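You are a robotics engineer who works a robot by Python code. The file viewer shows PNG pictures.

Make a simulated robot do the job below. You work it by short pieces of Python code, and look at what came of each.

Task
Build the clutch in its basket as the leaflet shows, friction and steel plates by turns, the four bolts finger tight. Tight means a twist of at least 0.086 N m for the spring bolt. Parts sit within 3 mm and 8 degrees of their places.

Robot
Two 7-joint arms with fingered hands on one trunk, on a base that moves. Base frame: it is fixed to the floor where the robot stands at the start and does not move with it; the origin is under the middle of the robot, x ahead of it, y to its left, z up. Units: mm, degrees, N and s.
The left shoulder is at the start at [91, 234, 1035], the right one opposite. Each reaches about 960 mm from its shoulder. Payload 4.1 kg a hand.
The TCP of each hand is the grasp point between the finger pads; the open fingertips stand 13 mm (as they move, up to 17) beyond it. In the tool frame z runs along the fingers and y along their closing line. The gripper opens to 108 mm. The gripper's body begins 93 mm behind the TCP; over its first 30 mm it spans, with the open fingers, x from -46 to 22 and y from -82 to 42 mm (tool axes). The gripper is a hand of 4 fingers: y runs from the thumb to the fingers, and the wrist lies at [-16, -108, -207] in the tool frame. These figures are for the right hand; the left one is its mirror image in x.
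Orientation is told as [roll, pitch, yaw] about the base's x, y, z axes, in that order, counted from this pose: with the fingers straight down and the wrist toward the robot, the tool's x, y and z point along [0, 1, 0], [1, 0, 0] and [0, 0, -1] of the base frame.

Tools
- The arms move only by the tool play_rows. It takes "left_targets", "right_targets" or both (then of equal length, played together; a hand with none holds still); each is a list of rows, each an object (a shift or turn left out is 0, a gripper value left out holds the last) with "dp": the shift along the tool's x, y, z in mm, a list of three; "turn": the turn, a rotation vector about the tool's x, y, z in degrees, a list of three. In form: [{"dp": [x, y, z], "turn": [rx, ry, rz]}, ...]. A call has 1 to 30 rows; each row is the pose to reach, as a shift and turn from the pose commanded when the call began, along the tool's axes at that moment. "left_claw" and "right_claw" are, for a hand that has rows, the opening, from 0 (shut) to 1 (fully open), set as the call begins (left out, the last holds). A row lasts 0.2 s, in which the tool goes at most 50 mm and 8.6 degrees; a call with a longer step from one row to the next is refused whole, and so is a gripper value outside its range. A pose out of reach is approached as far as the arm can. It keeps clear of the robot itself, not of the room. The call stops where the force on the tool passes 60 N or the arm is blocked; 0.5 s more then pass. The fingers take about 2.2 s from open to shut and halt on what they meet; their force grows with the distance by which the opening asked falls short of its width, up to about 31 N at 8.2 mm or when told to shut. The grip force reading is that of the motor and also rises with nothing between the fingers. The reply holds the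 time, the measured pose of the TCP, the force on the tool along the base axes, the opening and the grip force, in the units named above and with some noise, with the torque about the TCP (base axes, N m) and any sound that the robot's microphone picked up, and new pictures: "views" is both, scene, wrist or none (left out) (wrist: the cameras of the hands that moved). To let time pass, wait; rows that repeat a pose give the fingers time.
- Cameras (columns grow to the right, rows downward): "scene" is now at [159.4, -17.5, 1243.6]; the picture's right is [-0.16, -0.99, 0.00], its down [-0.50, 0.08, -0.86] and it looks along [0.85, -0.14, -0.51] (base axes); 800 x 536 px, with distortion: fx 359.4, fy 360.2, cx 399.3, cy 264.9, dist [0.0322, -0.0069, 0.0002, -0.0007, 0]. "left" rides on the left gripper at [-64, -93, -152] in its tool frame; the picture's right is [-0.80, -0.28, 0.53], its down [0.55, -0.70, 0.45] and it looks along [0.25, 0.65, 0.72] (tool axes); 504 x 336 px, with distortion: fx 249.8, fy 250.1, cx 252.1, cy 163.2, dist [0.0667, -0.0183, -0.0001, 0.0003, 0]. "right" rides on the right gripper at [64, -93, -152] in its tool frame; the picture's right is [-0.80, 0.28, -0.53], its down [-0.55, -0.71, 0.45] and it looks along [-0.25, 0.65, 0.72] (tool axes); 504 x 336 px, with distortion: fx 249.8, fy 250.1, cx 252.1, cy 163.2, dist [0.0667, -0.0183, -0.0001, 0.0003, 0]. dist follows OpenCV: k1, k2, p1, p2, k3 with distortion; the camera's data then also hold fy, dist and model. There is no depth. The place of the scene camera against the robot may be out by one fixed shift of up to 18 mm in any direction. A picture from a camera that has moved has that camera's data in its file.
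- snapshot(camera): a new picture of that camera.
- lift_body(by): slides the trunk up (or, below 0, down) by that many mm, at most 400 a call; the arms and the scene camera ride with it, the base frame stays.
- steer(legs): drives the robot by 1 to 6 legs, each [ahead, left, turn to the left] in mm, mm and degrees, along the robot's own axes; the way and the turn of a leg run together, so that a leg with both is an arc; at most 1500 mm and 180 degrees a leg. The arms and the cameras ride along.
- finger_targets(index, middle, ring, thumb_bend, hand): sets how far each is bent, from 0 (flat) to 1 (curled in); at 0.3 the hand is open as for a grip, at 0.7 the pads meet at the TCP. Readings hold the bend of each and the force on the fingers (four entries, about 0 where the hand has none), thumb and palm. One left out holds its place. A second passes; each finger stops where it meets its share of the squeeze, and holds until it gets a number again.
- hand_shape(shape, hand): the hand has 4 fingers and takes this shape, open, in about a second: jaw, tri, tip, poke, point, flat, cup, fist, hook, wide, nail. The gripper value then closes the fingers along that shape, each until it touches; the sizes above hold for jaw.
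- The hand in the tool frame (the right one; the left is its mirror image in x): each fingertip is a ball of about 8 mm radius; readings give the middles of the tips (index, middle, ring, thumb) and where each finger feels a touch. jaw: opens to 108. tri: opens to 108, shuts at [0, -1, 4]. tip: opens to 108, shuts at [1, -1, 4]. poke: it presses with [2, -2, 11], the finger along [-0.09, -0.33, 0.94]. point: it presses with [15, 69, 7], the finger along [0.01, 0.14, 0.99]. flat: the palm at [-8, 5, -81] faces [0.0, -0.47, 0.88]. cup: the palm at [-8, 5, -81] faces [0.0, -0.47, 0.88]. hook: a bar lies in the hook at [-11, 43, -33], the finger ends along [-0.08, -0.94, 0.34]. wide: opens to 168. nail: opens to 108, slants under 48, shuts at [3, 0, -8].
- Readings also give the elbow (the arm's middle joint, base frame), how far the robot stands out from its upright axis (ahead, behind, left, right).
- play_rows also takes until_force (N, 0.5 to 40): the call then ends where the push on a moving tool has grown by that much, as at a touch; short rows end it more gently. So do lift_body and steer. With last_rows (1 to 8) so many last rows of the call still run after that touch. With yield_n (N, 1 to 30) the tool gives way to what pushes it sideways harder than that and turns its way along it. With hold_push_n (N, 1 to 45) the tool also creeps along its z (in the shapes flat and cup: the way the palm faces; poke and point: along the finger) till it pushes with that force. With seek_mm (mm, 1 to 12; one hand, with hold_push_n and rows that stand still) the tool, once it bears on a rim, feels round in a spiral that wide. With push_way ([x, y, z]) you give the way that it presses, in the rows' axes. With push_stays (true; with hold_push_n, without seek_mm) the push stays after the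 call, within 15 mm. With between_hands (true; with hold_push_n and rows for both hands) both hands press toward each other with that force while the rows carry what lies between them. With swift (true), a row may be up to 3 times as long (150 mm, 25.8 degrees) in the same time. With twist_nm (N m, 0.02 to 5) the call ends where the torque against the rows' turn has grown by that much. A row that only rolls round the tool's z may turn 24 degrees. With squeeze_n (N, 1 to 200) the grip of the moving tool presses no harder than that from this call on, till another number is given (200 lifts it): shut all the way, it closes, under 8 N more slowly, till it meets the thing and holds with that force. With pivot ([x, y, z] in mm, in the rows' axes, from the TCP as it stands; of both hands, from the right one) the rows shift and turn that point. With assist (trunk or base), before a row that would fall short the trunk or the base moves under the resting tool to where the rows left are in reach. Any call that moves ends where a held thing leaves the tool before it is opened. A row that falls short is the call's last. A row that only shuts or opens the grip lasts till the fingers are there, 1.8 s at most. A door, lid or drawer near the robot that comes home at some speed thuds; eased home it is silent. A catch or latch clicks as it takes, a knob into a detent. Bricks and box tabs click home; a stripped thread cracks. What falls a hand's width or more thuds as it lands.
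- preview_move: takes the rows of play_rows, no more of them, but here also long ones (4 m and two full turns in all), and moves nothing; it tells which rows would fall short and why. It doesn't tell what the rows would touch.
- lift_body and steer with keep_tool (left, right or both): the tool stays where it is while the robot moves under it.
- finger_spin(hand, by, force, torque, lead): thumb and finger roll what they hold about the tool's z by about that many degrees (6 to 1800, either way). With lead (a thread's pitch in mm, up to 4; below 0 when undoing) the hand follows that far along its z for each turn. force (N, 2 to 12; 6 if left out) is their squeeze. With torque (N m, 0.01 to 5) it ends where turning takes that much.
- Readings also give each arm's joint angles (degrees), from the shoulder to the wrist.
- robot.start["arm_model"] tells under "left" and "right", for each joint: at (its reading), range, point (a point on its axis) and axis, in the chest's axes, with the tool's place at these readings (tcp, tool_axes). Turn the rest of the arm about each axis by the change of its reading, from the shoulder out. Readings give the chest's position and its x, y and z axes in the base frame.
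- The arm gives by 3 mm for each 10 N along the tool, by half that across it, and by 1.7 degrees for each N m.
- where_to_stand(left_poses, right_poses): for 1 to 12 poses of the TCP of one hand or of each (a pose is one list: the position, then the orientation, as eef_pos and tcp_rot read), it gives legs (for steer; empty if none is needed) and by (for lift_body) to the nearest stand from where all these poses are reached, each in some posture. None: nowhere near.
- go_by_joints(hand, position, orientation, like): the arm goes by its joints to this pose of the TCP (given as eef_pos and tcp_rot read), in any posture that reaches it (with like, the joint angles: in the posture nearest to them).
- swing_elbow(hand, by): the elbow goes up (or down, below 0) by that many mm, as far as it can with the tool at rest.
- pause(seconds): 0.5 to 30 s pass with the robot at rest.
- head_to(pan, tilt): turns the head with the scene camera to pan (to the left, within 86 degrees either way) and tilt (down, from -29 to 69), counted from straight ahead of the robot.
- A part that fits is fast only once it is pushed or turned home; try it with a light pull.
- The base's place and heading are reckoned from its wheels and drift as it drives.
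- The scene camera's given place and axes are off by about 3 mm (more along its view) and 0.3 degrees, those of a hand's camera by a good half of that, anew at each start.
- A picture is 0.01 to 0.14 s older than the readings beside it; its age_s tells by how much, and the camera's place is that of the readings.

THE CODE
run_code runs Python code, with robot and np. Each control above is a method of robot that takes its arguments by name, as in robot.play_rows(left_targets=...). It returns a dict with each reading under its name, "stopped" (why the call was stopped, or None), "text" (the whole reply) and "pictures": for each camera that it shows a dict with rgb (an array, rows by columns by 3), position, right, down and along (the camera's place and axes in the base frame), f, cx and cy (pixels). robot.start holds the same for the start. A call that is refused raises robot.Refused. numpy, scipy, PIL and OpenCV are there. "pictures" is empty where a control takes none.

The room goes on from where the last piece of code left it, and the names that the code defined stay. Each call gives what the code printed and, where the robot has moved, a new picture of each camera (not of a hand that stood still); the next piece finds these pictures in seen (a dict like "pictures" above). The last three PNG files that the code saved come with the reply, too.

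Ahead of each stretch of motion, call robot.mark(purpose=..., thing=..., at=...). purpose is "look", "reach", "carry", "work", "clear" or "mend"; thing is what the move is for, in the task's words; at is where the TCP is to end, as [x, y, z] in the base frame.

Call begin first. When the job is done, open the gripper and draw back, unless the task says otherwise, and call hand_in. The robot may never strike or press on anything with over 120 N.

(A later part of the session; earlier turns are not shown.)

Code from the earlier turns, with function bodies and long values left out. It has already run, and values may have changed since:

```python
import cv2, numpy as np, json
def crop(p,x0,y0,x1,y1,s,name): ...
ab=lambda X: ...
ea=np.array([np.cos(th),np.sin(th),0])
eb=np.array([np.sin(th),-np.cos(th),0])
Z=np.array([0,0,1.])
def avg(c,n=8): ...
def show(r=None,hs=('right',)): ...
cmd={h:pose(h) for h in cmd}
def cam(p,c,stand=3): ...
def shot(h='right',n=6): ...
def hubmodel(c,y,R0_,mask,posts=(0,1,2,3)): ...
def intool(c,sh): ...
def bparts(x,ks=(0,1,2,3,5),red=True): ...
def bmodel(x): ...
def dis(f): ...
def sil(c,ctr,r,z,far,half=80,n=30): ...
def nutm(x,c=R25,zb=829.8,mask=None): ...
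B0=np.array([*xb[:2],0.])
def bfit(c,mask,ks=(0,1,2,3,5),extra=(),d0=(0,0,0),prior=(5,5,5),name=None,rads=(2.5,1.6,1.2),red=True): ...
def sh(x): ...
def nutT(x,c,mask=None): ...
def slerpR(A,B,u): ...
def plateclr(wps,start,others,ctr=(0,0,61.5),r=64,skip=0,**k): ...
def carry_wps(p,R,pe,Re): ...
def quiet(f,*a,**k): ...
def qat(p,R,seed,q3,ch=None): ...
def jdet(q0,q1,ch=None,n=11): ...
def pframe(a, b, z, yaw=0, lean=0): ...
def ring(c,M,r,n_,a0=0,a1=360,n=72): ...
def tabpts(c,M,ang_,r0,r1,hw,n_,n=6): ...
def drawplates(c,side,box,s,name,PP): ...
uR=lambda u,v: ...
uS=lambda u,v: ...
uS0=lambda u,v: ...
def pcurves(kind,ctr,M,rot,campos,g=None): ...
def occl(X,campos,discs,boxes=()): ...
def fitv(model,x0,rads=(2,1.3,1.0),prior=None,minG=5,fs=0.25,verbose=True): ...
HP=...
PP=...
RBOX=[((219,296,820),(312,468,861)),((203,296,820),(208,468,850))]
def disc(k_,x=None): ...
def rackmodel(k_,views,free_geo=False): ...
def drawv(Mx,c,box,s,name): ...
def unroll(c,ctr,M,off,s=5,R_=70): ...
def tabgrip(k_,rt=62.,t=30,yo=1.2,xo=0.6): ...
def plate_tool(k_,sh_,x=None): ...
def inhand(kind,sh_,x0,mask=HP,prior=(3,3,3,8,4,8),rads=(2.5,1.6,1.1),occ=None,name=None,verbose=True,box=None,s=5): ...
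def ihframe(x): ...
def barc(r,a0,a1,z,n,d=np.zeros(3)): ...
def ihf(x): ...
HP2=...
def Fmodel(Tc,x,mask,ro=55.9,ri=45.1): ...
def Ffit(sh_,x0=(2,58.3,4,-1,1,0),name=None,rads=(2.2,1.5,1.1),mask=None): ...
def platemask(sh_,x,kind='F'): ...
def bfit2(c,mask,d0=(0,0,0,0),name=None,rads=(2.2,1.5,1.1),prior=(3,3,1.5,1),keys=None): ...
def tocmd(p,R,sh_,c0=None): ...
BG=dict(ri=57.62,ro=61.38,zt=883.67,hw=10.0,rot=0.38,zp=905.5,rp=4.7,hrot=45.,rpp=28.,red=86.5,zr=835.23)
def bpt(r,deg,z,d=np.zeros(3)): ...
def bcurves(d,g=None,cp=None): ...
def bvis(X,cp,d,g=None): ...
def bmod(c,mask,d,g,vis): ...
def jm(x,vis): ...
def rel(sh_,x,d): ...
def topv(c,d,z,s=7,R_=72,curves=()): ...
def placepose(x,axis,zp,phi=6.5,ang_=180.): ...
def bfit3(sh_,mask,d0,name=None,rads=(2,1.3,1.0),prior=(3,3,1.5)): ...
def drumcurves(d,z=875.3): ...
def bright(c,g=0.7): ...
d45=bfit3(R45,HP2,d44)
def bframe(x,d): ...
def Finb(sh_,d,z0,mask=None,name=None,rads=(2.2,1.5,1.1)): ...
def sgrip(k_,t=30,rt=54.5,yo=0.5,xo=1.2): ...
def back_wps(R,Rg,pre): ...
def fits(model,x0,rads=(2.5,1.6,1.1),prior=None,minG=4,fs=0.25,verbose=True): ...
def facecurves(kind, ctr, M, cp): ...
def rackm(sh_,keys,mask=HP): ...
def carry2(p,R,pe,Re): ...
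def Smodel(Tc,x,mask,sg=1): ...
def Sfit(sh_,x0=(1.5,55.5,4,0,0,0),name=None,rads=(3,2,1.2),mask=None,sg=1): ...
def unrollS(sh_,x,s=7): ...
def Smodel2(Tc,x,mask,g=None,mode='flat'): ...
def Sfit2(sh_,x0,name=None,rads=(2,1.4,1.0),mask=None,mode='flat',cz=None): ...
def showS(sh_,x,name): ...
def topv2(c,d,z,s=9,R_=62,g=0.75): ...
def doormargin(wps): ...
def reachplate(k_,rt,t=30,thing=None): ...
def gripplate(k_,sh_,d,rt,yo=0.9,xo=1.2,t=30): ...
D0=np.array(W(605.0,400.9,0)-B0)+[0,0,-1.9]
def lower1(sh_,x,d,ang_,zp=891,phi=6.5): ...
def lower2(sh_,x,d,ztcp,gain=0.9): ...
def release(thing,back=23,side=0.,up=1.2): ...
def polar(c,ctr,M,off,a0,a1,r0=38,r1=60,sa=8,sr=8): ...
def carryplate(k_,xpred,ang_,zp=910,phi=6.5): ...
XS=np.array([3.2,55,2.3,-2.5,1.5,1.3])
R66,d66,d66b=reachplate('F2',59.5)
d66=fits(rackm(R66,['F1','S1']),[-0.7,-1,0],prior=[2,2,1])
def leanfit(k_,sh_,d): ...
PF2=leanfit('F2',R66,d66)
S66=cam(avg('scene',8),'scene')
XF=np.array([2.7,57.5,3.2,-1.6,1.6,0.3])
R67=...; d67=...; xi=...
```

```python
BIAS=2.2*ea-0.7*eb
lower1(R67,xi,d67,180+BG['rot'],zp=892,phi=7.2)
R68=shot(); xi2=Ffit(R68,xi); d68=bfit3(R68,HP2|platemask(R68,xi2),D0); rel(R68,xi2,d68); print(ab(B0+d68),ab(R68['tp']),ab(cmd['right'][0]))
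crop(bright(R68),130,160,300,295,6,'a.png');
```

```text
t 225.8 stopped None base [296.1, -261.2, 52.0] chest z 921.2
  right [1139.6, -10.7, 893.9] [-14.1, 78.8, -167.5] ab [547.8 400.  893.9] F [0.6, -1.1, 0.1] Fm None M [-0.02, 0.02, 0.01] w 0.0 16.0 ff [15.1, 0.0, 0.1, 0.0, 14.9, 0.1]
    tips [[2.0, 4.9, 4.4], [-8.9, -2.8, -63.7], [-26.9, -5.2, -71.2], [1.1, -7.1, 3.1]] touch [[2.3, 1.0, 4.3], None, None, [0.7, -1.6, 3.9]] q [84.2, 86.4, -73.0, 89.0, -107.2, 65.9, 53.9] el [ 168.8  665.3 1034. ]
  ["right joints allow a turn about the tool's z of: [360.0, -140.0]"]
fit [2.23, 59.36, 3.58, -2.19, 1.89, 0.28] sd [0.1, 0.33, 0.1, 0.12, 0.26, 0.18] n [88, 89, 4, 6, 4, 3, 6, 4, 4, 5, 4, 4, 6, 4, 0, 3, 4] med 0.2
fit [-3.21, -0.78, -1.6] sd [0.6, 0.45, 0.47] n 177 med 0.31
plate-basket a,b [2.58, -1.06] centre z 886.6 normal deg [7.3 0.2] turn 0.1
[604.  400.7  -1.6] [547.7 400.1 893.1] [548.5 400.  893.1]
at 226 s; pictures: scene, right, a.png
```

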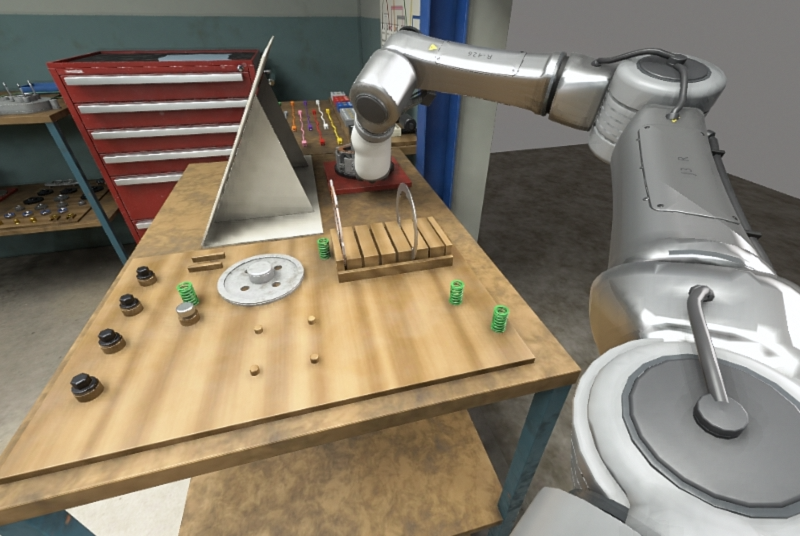

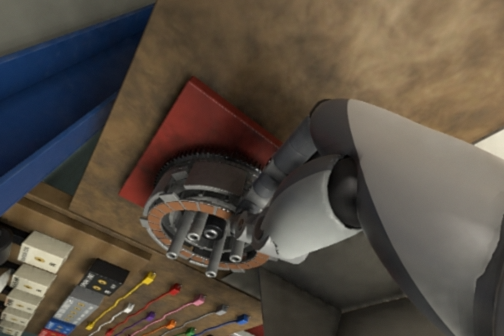

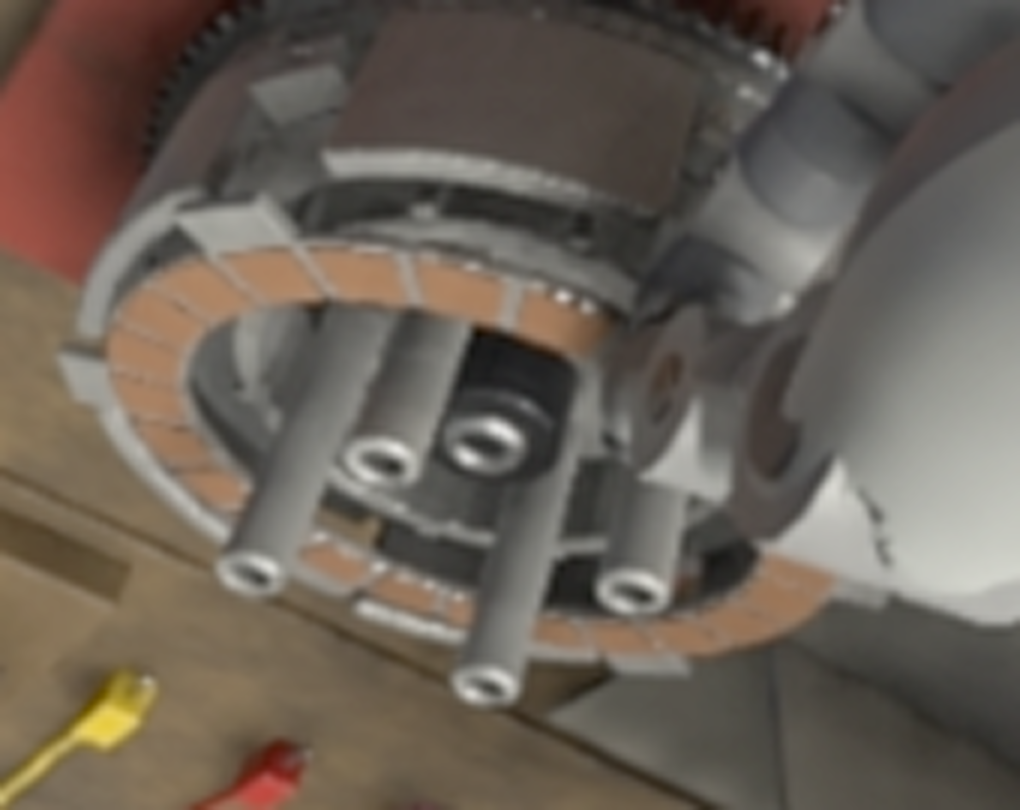

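```python
BIAS=2.6*ea-0.9*eb
lower2(R68,xi2,d68,887.,gain=0.8)
R69=shot(); xi3=Ffit(R69,xi2,rads=(3,2,1.2)); d69=bfit3(R69,HP2|platemask(R69,xi3),D0); rel(R69,xi3,d69); print(ab(B0+d69),ab(R69['tp']),ab(cmd['right'][0]))
crop(bright(R69),130,160,300,295,7,'a.png');
```

```text
shift [ 0.   0.1 -7.7]
t 226.9 stopped None base [296.1, -261.2, 52.0] chest z 925.4
  right [1139.8, -10.4, 885.3] [-14.1, 78.8, -167.5] ab [548.1 399.8 885.3] F [0.3, 0.4, -0.2] Fm None M [0.03, 0.0, 0.01] w 0.0 15.7 ff [15.1, 0.0, 0.0, 0.1, 14.9, 0.0]
    tips [[2.0, 4.9, 4.4], [-8.9, -2.8, -63.7], [-26.9, -5.2, -71.2], [1.1, -7.1, 3.1]] touch [[2.0, 1.7, 4.4], None, None, [1.2, -2.4, 2.9]] q [83.8, 86.4, -74.0, 89.6, -107.8, 64.7, 54.9] el [ 166.7  664.3 1039.9]
  ["right joints allow a turn about the tool's z of: [360.0, -140.0]"]
fit [2.27, 59.45, 3.65, -2.18, 2.1, 0.32] sd [0.1, 0.33, 0.1, 0.13, 0.26, 0.18] n [83, 83, 2, 6, 4, 4, 6, 2, 4, 5, 4, 4, 5, 4, 0, 3, 4] med 0.19
fit [-2.75, -1.44, -2.27] sd [0.7, 0.51, 0.55] n 196 med 0.37
plate-basket a,b [2.57, -1.32] centre z 879.5 normal deg [7.3 0.2] turn -0.1
[604.1 401.5  -2.3] [547.8 400.6 885.4] [548.5 400.1 885.4]
at 227 s; pictures: scene, right, a.png
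```

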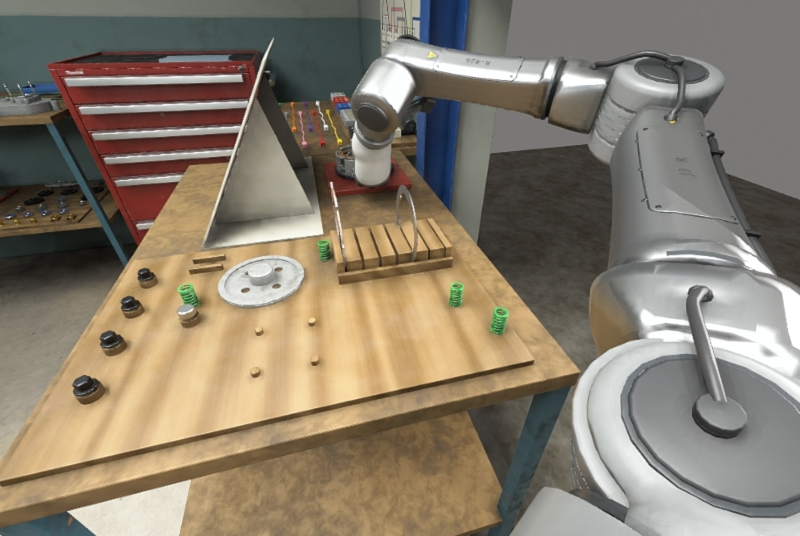

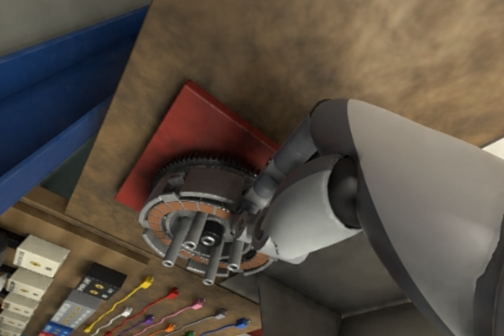

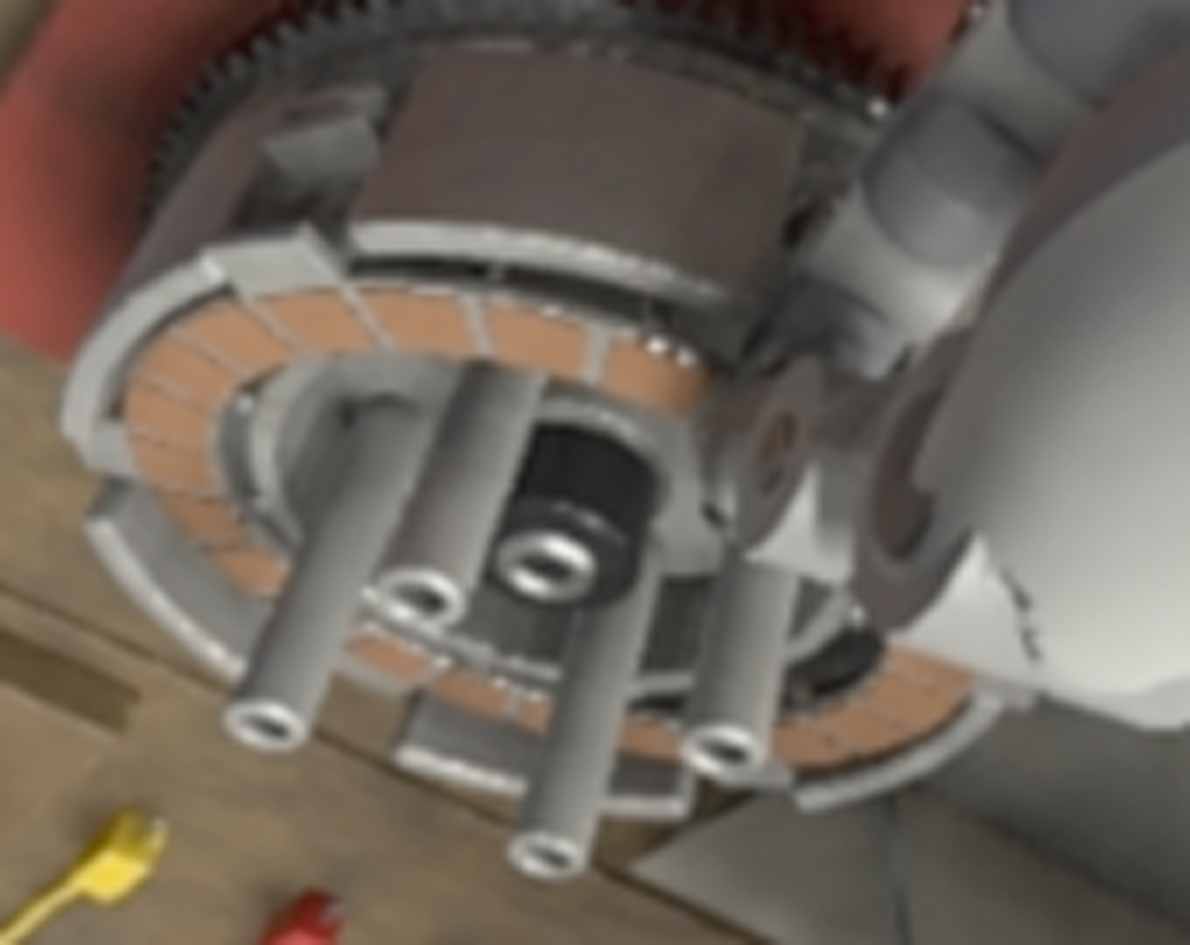

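```python
release('friction plate',back=23,side=0.2,up=-0.8)
R70=shot(n=10); d70=bfit3(R70,HP2,d45); print(ab(B0+d70)); Finb(R70,d70,871,name='a.png');
```

```text
open [-0.3, 0.3, -0.9] [0.3, 0.1, 0.1, 0.0, 0.1, 0.1] 3.0
out [0.3, 0.6, 0.3] [0.0, 0.0, 0.1, 0.0, 0.1, 0.0] []
t 231.7 stopped None base [296.1, -261.2, 52.0] chest z 925.3
  right [1107.4, -25.2, 948.2] [-0.7, 70.2, -156.5] ab [512.5 400.1 948.2] F [-0.2, 0.1, -0.3] Fm None M [-0.01, 0.0, -0.02] w 6.4 0.0 ff [0.0, 0.1, 0.0, 0.0, 0.0, 0.0]
    tips [[2.5, 9.5, 4.6], [-9.5, -4.5, -50.5], [-28.1, -8.9, -60.2], [0.2, -11.8, 3.2]] touch None q [91.1, 85.5, -70.8, 86.6, -99.5, 82.1, 49.7] el [ 167.1  655.6 1061.5]
  ["right joints allow a turn about the tool's z of: [90.0, -150.0]"]
fit [-1.92, -0.8, -1.07] sd [0.74, 0.46, 0.78] n 313 med 0.33
[605.1 401.3  -1.1]
top face: da,db,z,tilt a,tilt b,rot [3.74, -1.03, 869.75, 0.06, -0.15, 0.18] n 181 med 0.19
at 232 s; pictures: scene, right, a.png
```

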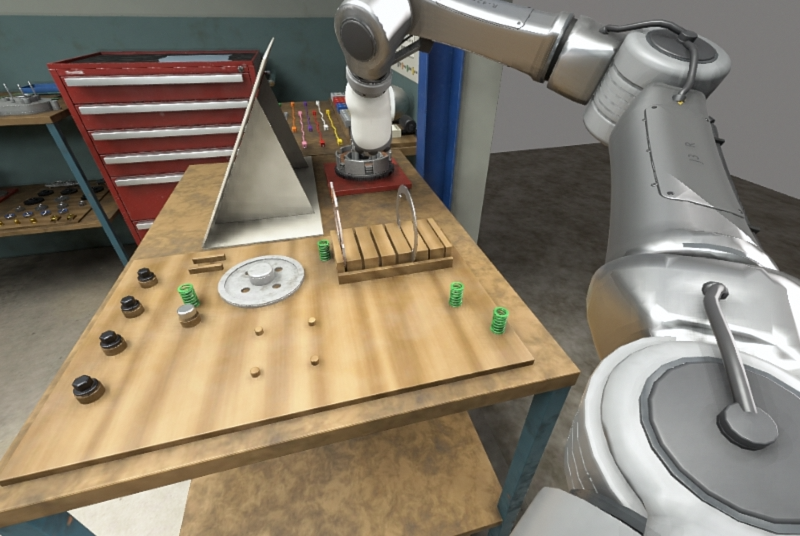

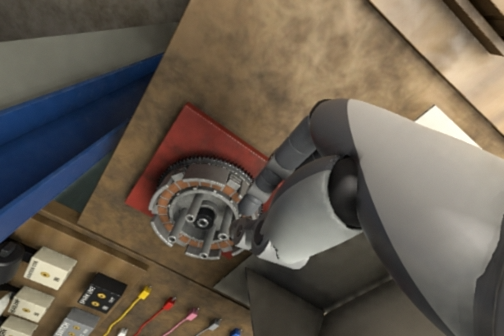

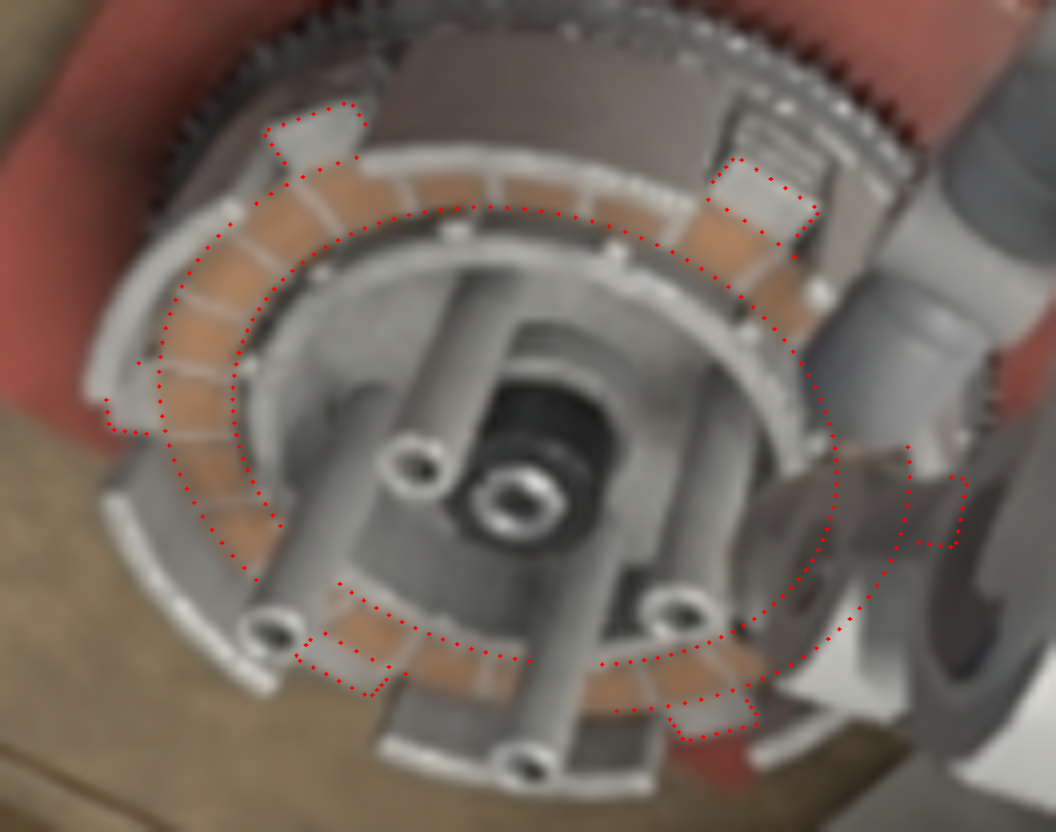

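```python
import inspect
sh,d,d1=reachplate('S1',55.5,35.7); print(d,d1); show()
```

```text
worst {'leaf': 81, 'rack': 31, 'door': 41, 'post': 225, 'bench': 95} err 0.0 dq 2.3 end q [ 87.2 125.7 -65.5 129.8 -61.8  49.1 133.6] el [ -53.1  803.  1072.1]
fit [-2.85, -1.05, 2.15] sd [0.47, 0.33, 0.51] n 170 med 0.3
fit [-0.09, -2.15, -0.51] sd [0.68, 0.36, 0.53] n 106 med 0.2
[-2.9 -1.   2.2] [-0.1 -2.1 -0.5]
t 235.3 stopped None base [296.1, -261.2, 52.0] chest z 922.6
  right [835.0, -151.6, 951.1] [-36.1, 0.1, 113.9] ab [212.2 404.8 951.1] F [0.0, -0.3, 0.7] Fm None M [-0.02, -0.02, -0.01] w 6.4 0.0 ff [0.0, 0.0, 0.1, 0.0, 0.0, 0.0]
    tips [[2.5, 9.5, 4.6], [-9.5, -4.5, -50.5], [-28.1, -8.9, -60.2], [0.2, -11.8, 3.2]] touch None q [87.6, 125.5, -65.9, 130.2, -63.1, 48.7, 134.5] el [ -51.9  803.9 1072.1]
  ["right joints allow a turn about the tool's z of: [20.0, -220.0]"]
at 235 s; pictures: scene, right, a.png
```

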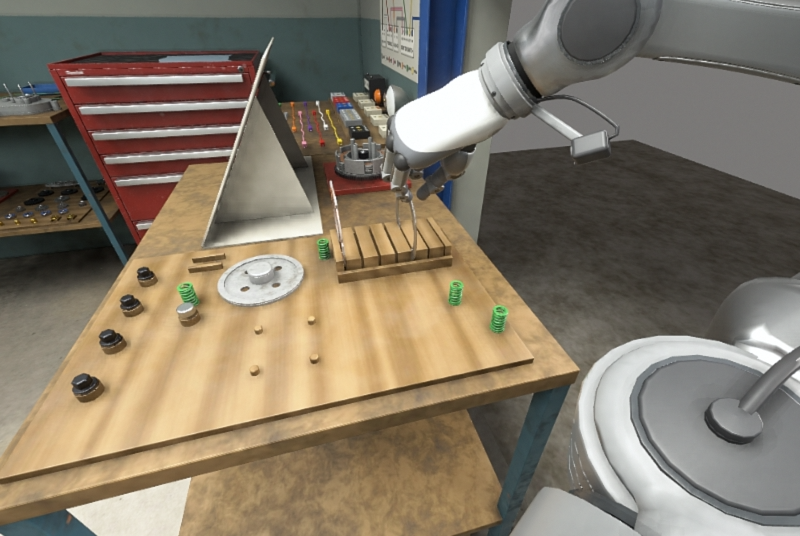

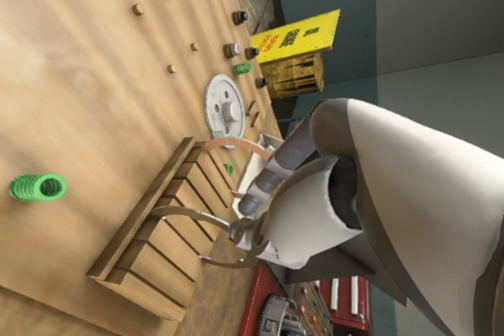

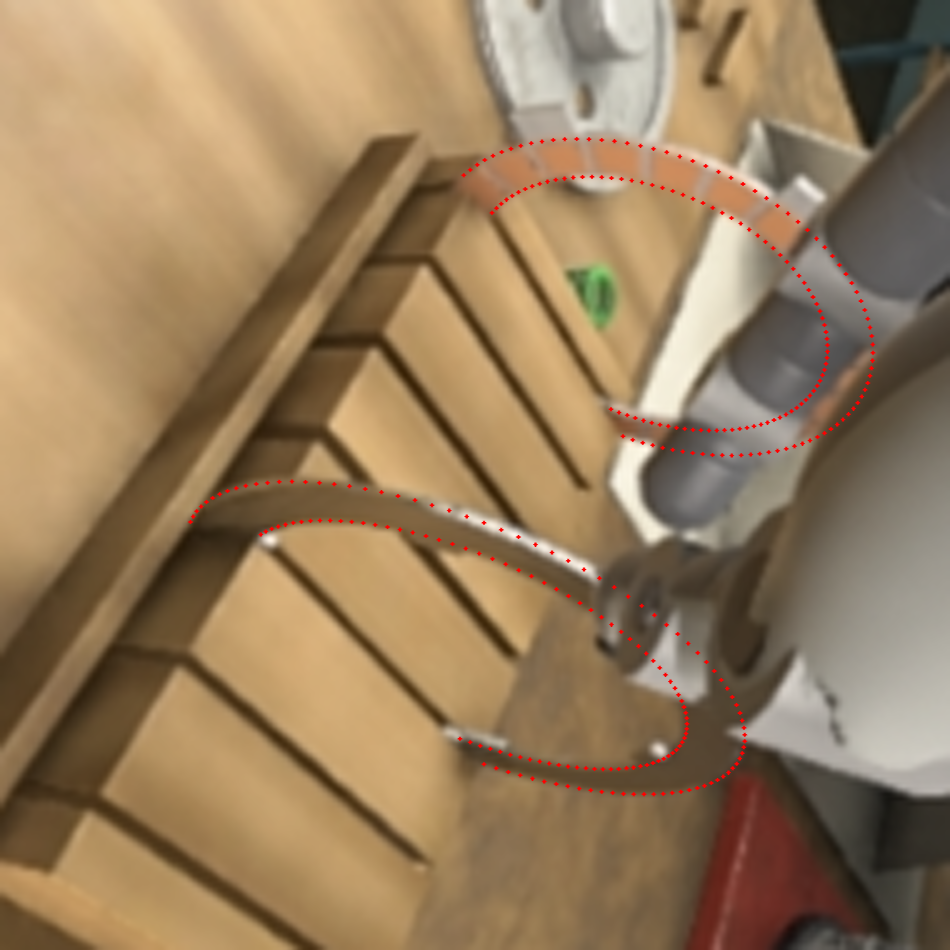

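```python
dS=fits(rackm(sh,['S1']),[0,-1,0],prior=[1,1.5,.7]); dF=fits(rackm(sh,['F1']),[0,-1,0],prior=[1,1.5,.7])
print(dS,dF, ab(sh['tp']), ab(cmd['right'][0]))
drawv([rackm(sh,['S1'])(dS,True)],sh,(130,180,280,290),7,'b.png')
print(leanfit('F1',sh,dS))
```

```text
fit [-0.07, -2.16, -0.49] sd [0.64, 0.34, 0.51] n 106 med 0.19
fit [-2.63, -1.35, 2.33] sd [1.23, 1.57, 1.23] n 70 med 0.21
[-0.1 -2.2 -0.5] [-2.6 -1.3  2.3] [212.  404.2 950.8] [212.1 406.4 952.8]
fit [-1.47, -0.2, -1.55, -0.55] sd [0.91, 0.79, 1.08, 1.04] n 71 med 0.2
[np.float64(265.7565813077216), np.float64(307.80954352156385), np.float64(887.7337336705231), np.float64(-0.1246462039299507), np.float64(-1.582655523468619), 0]
at 235 s; pictures: b.png, a.png
```

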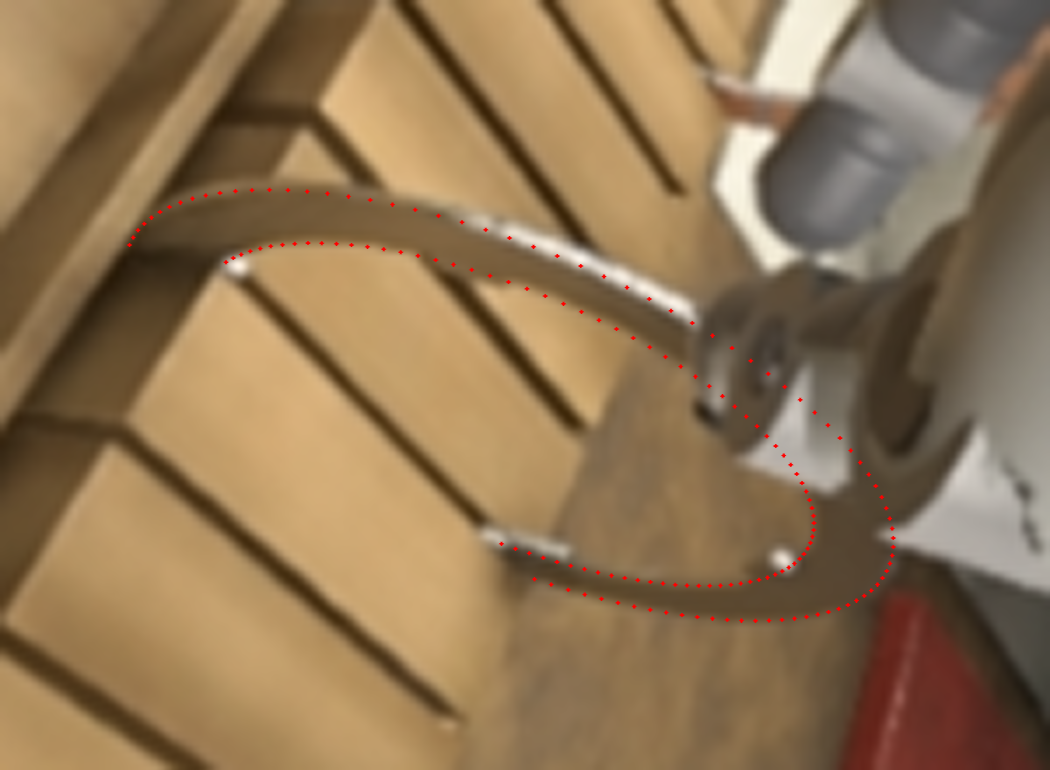

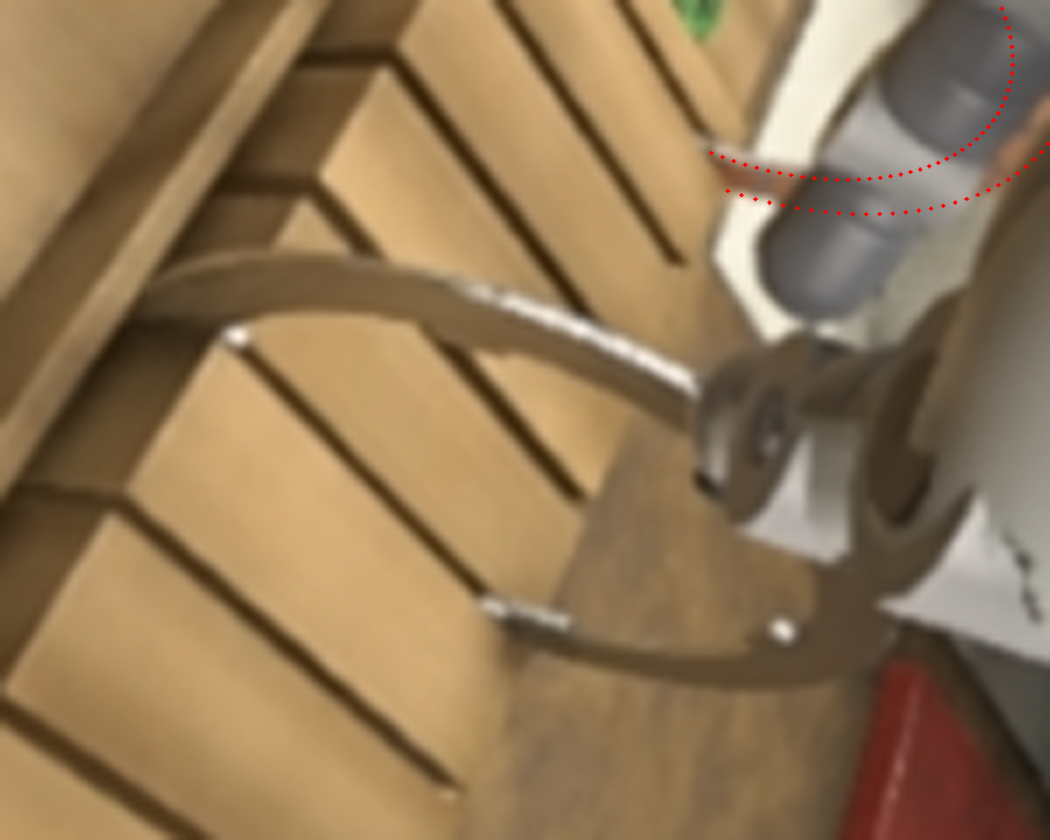

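```python
ok=gripplate('S1',sh,d1,55.5,1.1,1.6,35.7)
print(ok)
if ok:
    BIAS=3.3*ea-0.9*eb
    xp=carryplate('S1',XS,180.5,zp=912,phi=8.0)
    R=shot()
    xs=Sfit2(R,xp,cz=xp[1],rads=(3.5,2.2,1.4,1)); xs[4]=np.degrees((xs[0]-1.9)/(xs[1]-4))
    d=bfit3(R,HP2|platemask(R,xs,'S'),D0); rel(R,xs,d); showS(R,xs,'b.png'); print(xs,d)
```

```text
None [0.1, 0.0, 0.0, 0.0, 0.0, 0.1] [228.8 406.4 930.8] [229.4 405.2 930.2]
[10.3, 0.1, 0.1, 0.0, 10.3, 0.0] [[1.5, 0.0, 3.8], None, None, [0.7, -0.9, 3.5]]
True
worst {'leaf': 88, 'rack': 28, 'door': 37, 'post': 198, 'bench': 41} err 0.0 dq 2.1 end q [  84.6   85.4  -71.2   87.1 -107.3   67.8   52.8] el [ 169.9  663.5 1038. ]
plate {'leaf': 90, 'F1': 100, 'base': 58}
fit [5.48, 54.02, 3.75, -2.61, 0.59] sd [0.12, 0.71, 0.11, 0.13, 0.36] n 65 med 0.1
t 245.2 stopped None base [296.1, -261.2, 52.0] chest z 924.2
  right [1145.3, -7.1, 911.3] [-17.0, 79.4, -168.6] ab [554.4 399.  911.3] F [-0.2, -0.2, -0.3] Fm None M [-0.02, 0.07, 0.04] w 0.4 16.0 ff [14.0, 0.0, 0.1, 0.0, 13.4, 0.0]
    tips [[2.5, 4.8, 4.5], [-9.9, -2.7, -62.9], [-27.5, -3.3, -71.5], [1.0, -7.1, 2.5]] touch [[1.9, -0.2, 4.1], None, None, [1.6, -1.1, 2.5]] q [84.7, 86.7, -72.2, 87.6, -105.5, 65.1, 50.4] el [ 164.3  665.7 1040. ]
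  ["right joints allow a turn about the tool's z of: [360.0, -140.0]"]
fit [3.61, 54.02, 1.97, -1.65, 1.13] sd [0.23, 4.61, 0.61, 0.38, 1.02] n 62 med 0.19
fit [-1.73, -0.24, -1.68] sd [0.69, 0.53, 0.75] n 192 med 0.34
plate-basket a,b [1.88, -3.51] centre z 903.2 normal deg [8.3 0.9] turn 2.2
[ 3.6 54.   2.  -1.6  2.   1.1] [-1.7 -0.2 -1.7]
at 245 s; pictures: scene, right, b.png
```

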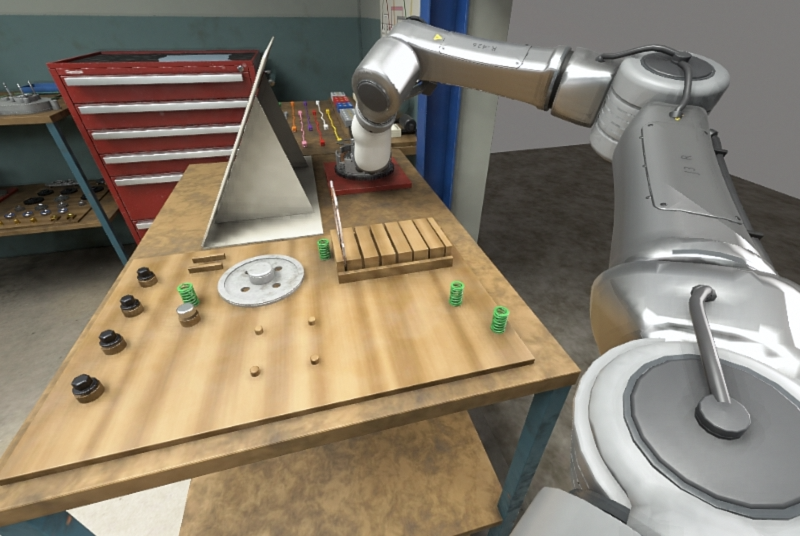

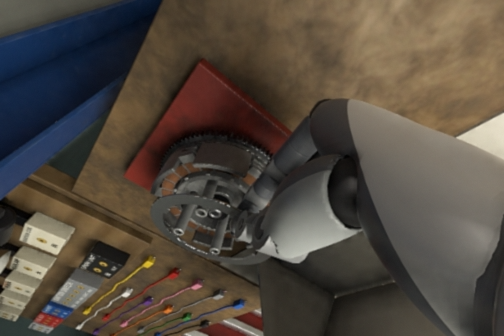

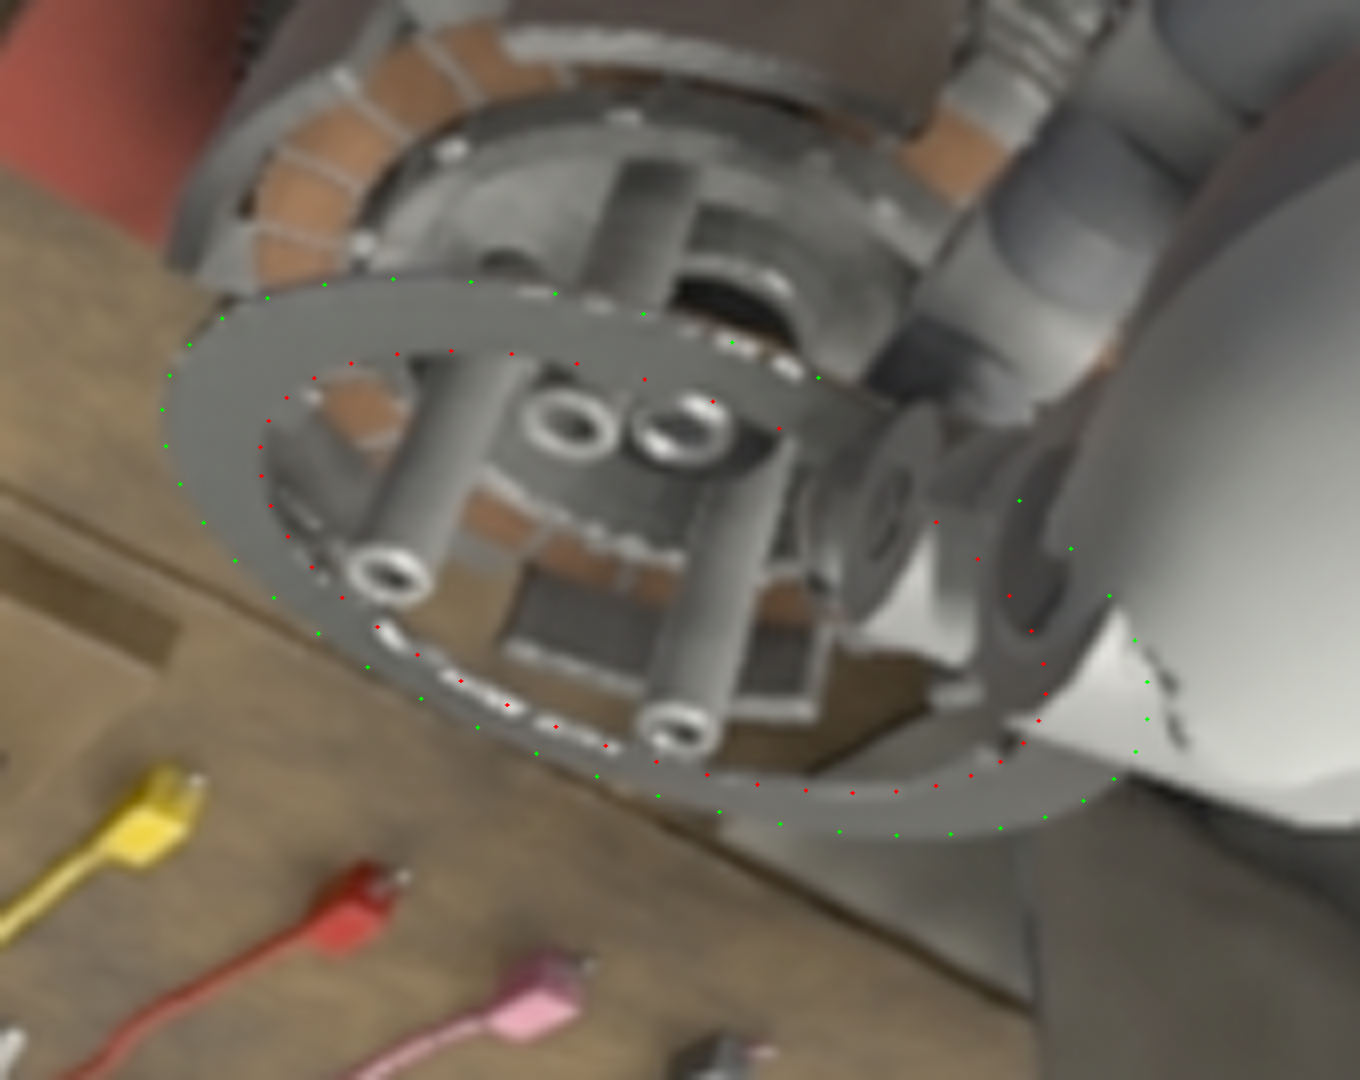

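```python
lower1(R,xs,d,180.5,zp=895,phi=8.3)
R=shot()
xs=Sfit2(R,xs,cz=xs[1],rads=(3,2,1.4,1)); xs[4]=np.degrees((xs[0]-1.9)/(xs[1]-4))
d=bfit3(R,HP2|platemask(R,xs,'S'),d); rel(R,xs,d); showS(R,xs,'b.png'); print(xs,d)
```

```text
t 247.2 stopped None base [296.1, -261.2, 52.0] chest z 924.2
  right [1148.1, -7.1, 895.9] [-11.0, 79.6, -164.5] ab [557.  400.1 895.9] F [0.2, 0.2, -1.4] Fm None M [0.01, 0.03, -0.02] w 0.4 16.2 ff [13.9, 0.0, 0.0, 0.0, 13.5, 0.1]
    tips [[2.5, 4.8, 4.5], [-9.9, -2.7, -62.9], [-27.5, -3.3, -71.5], [1.0, -7.1, 2.5]] touch [[1.5, 0.2, 3.0], None, None, [1.4, -0.8, 3.0]] q [84.1, 85.5, -72.9, 87.7, -108.1, 65.7, 53.1] el [ 174.1  664.1 1035.3]
  ["right joints allow a turn about the tool's z of: [360.0, -140.0]"]
fit [2.79, 54.02, 5.94, -3.07, 4.66] sd [0.45, 5.94, 1.11, 0.6, 1.75] n 46 med 0.25
fit [-1.88, -0.89, -1.18] sd [0.84, 0.59, 0.87] n 166 med 0.4
plate-basket a,b [4.69, -1.42] centre z 887.4 normal deg [ 4.3 -1.2] turn 1.0
[ 2.8 54.   5.9 -3.1  1.   4.7] [-1.9 -0.9 -1.2]
at 247 s; pictures: scene, right, b.png
```

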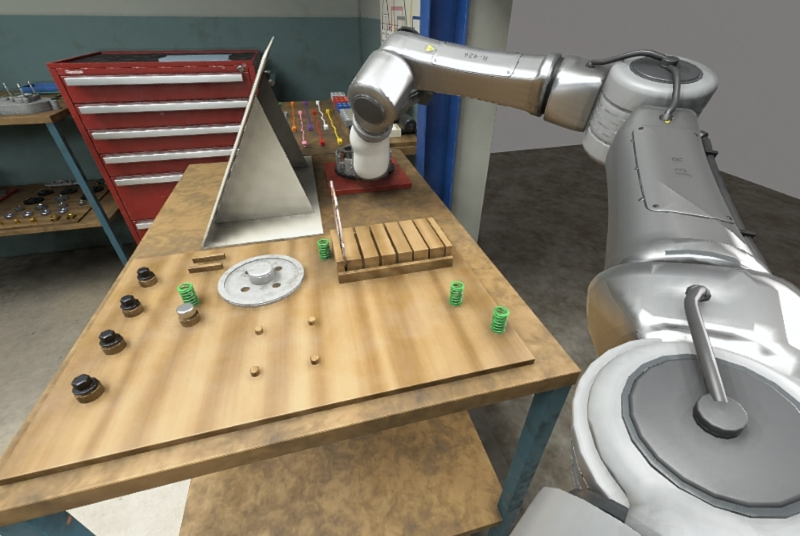

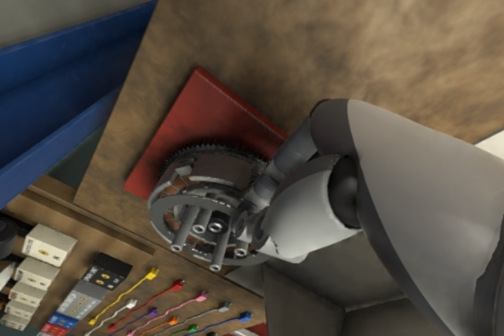

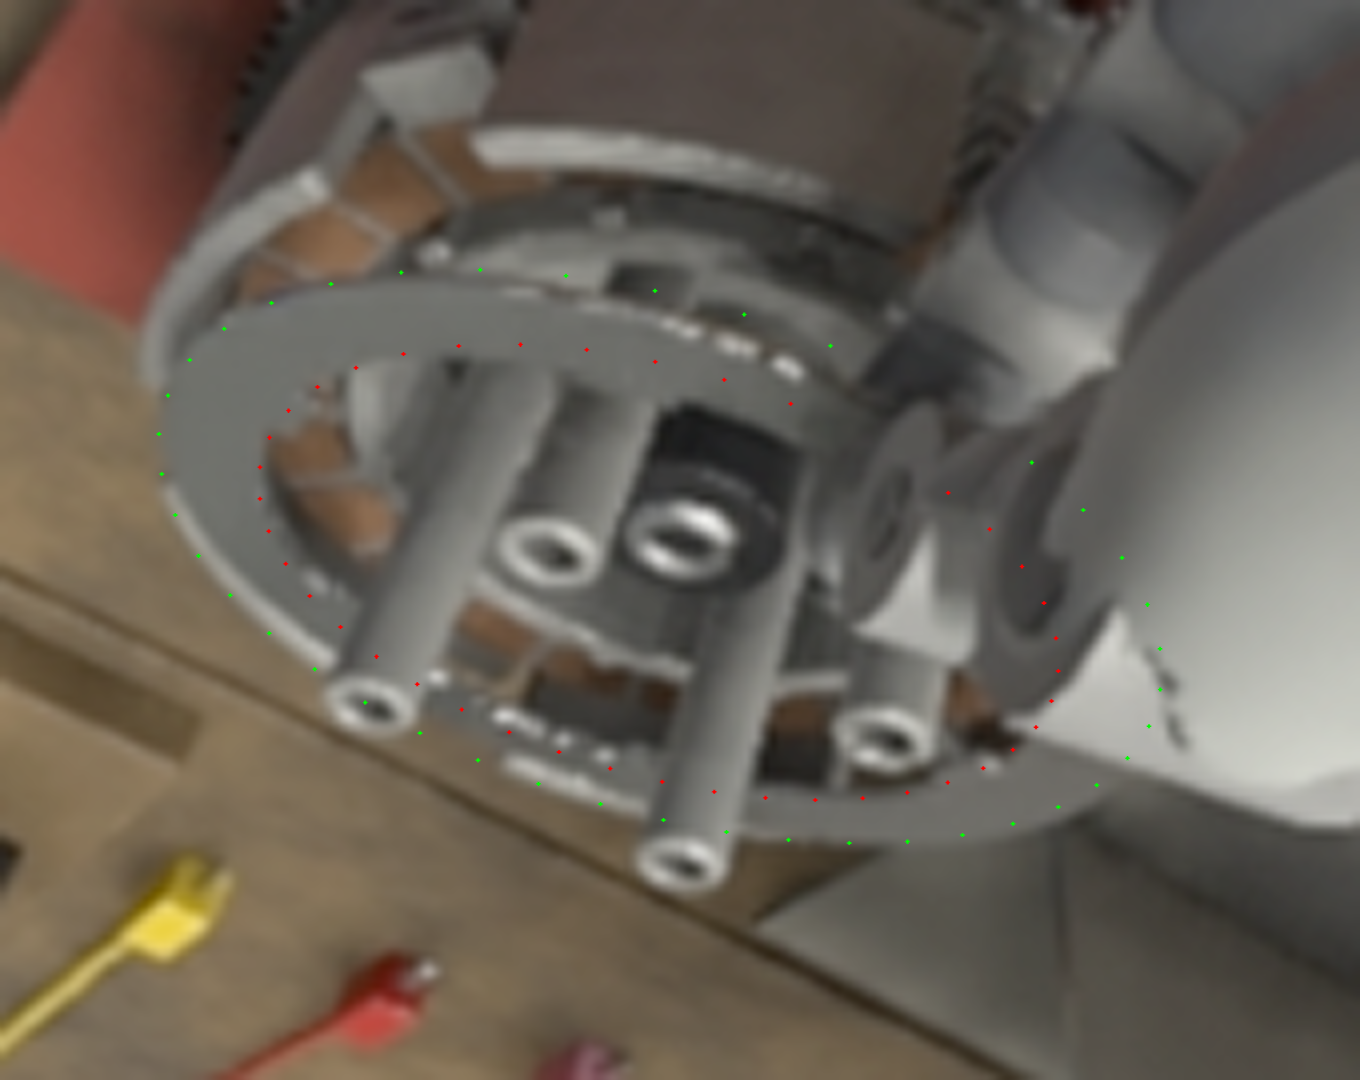

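```python
xs=np.array([3.61,54.02,1.97,-1.65,2.0,1.13])
d=bfit3(R,HP2|platemask(R,xs,'S'),D0); rel(R,xs,d); showS(R,xs,'b.png'); print(xs,d, D0)
```

```text
fit [-1.75, -0.79, -1.45] sd [0.88, 0.6, 0.85] n 165 med 0.4
plate-basket a,b [4.8, -0.58] centre z 887.7 normal deg [8.3 0. ] turn 0.2
[ 3.6 54.   2.  -1.6  2.   1.1] [-1.7 -0.8 -1.4] [-2.2 -0.5 -1.9]
at 247 s; pictures: b.png
```

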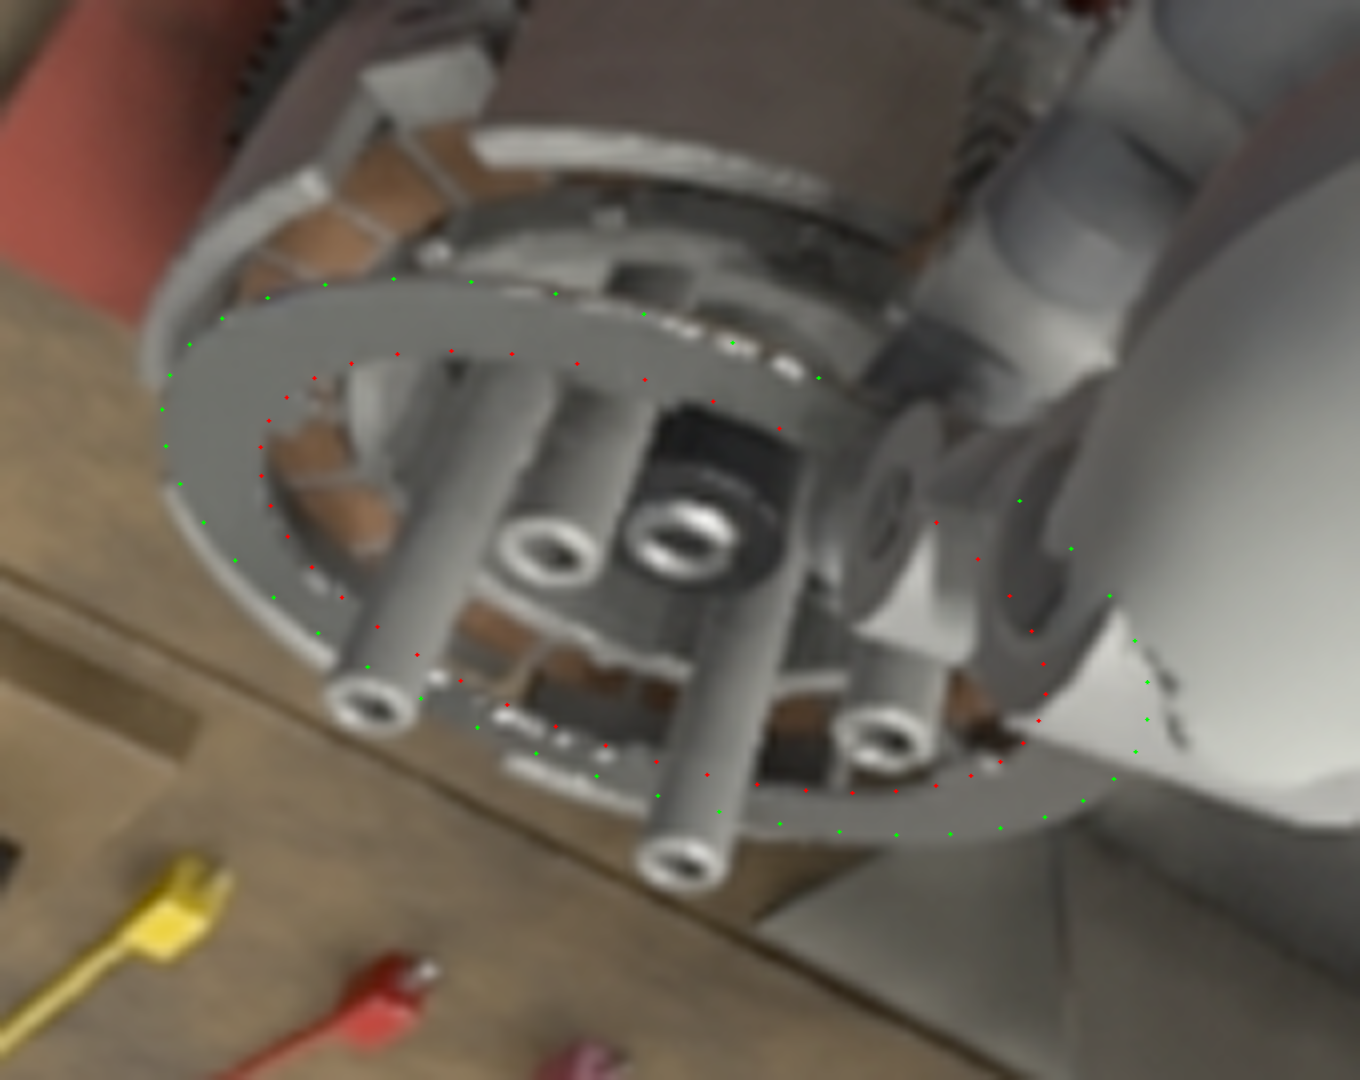

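```python
lower2(R,xs,d,889.5,gain=1.15)
R=shot(); d=bfit3(R,HP2|platemask(R,xs,'S'),D0); rel(R,xs,d); showS(R,xs,'b.png'); print(d)
```

```text
shift [-1.7 -0.4 -7.3]
t 248.3 stopped None base [296.1, -261.2, 52.0] chest z 924.2
  right [1145.8, -7.2, 889.1] [-11.2, 79.6, -164.7] ab [554.9 399.3 889.1] F [-0.3, 0.2, -1.1] Fm None M [0.0, 0.02, -0.04] w 0.4 16.0 ff [14.0, 0.0, 0.0, 0.1, 13.4, 0.1]
    tips [[2.5, 4.8, 4.5], [-9.9, -2.7, -62.9], [-27.5, -3.3, -71.5], [1.0, -7.1, 2.5]] touch [[1.9, 0.4, 4.4], None, None, [0.3, -1.2, 3.3]] q [83.6, 85.7, -73.0, 88.4, -108.5, 65.4, 53.9] el [ 170.2  665.7 1037.7]
  ["right joints allow a turn about the tool's z of: [360.0, -140.0]"]
fit [-2.77, -0.94, -1.78] sd [0.66, 0.45, 0.51] n 205 med 0.38
plate-basket a,b [3.77, -0.49] centre z 881.5 normal deg [8.4 0. ] turn -0.1
[-2.8 -0.9 -1.8]
at 248 s; pictures: scene, right, b.png
```

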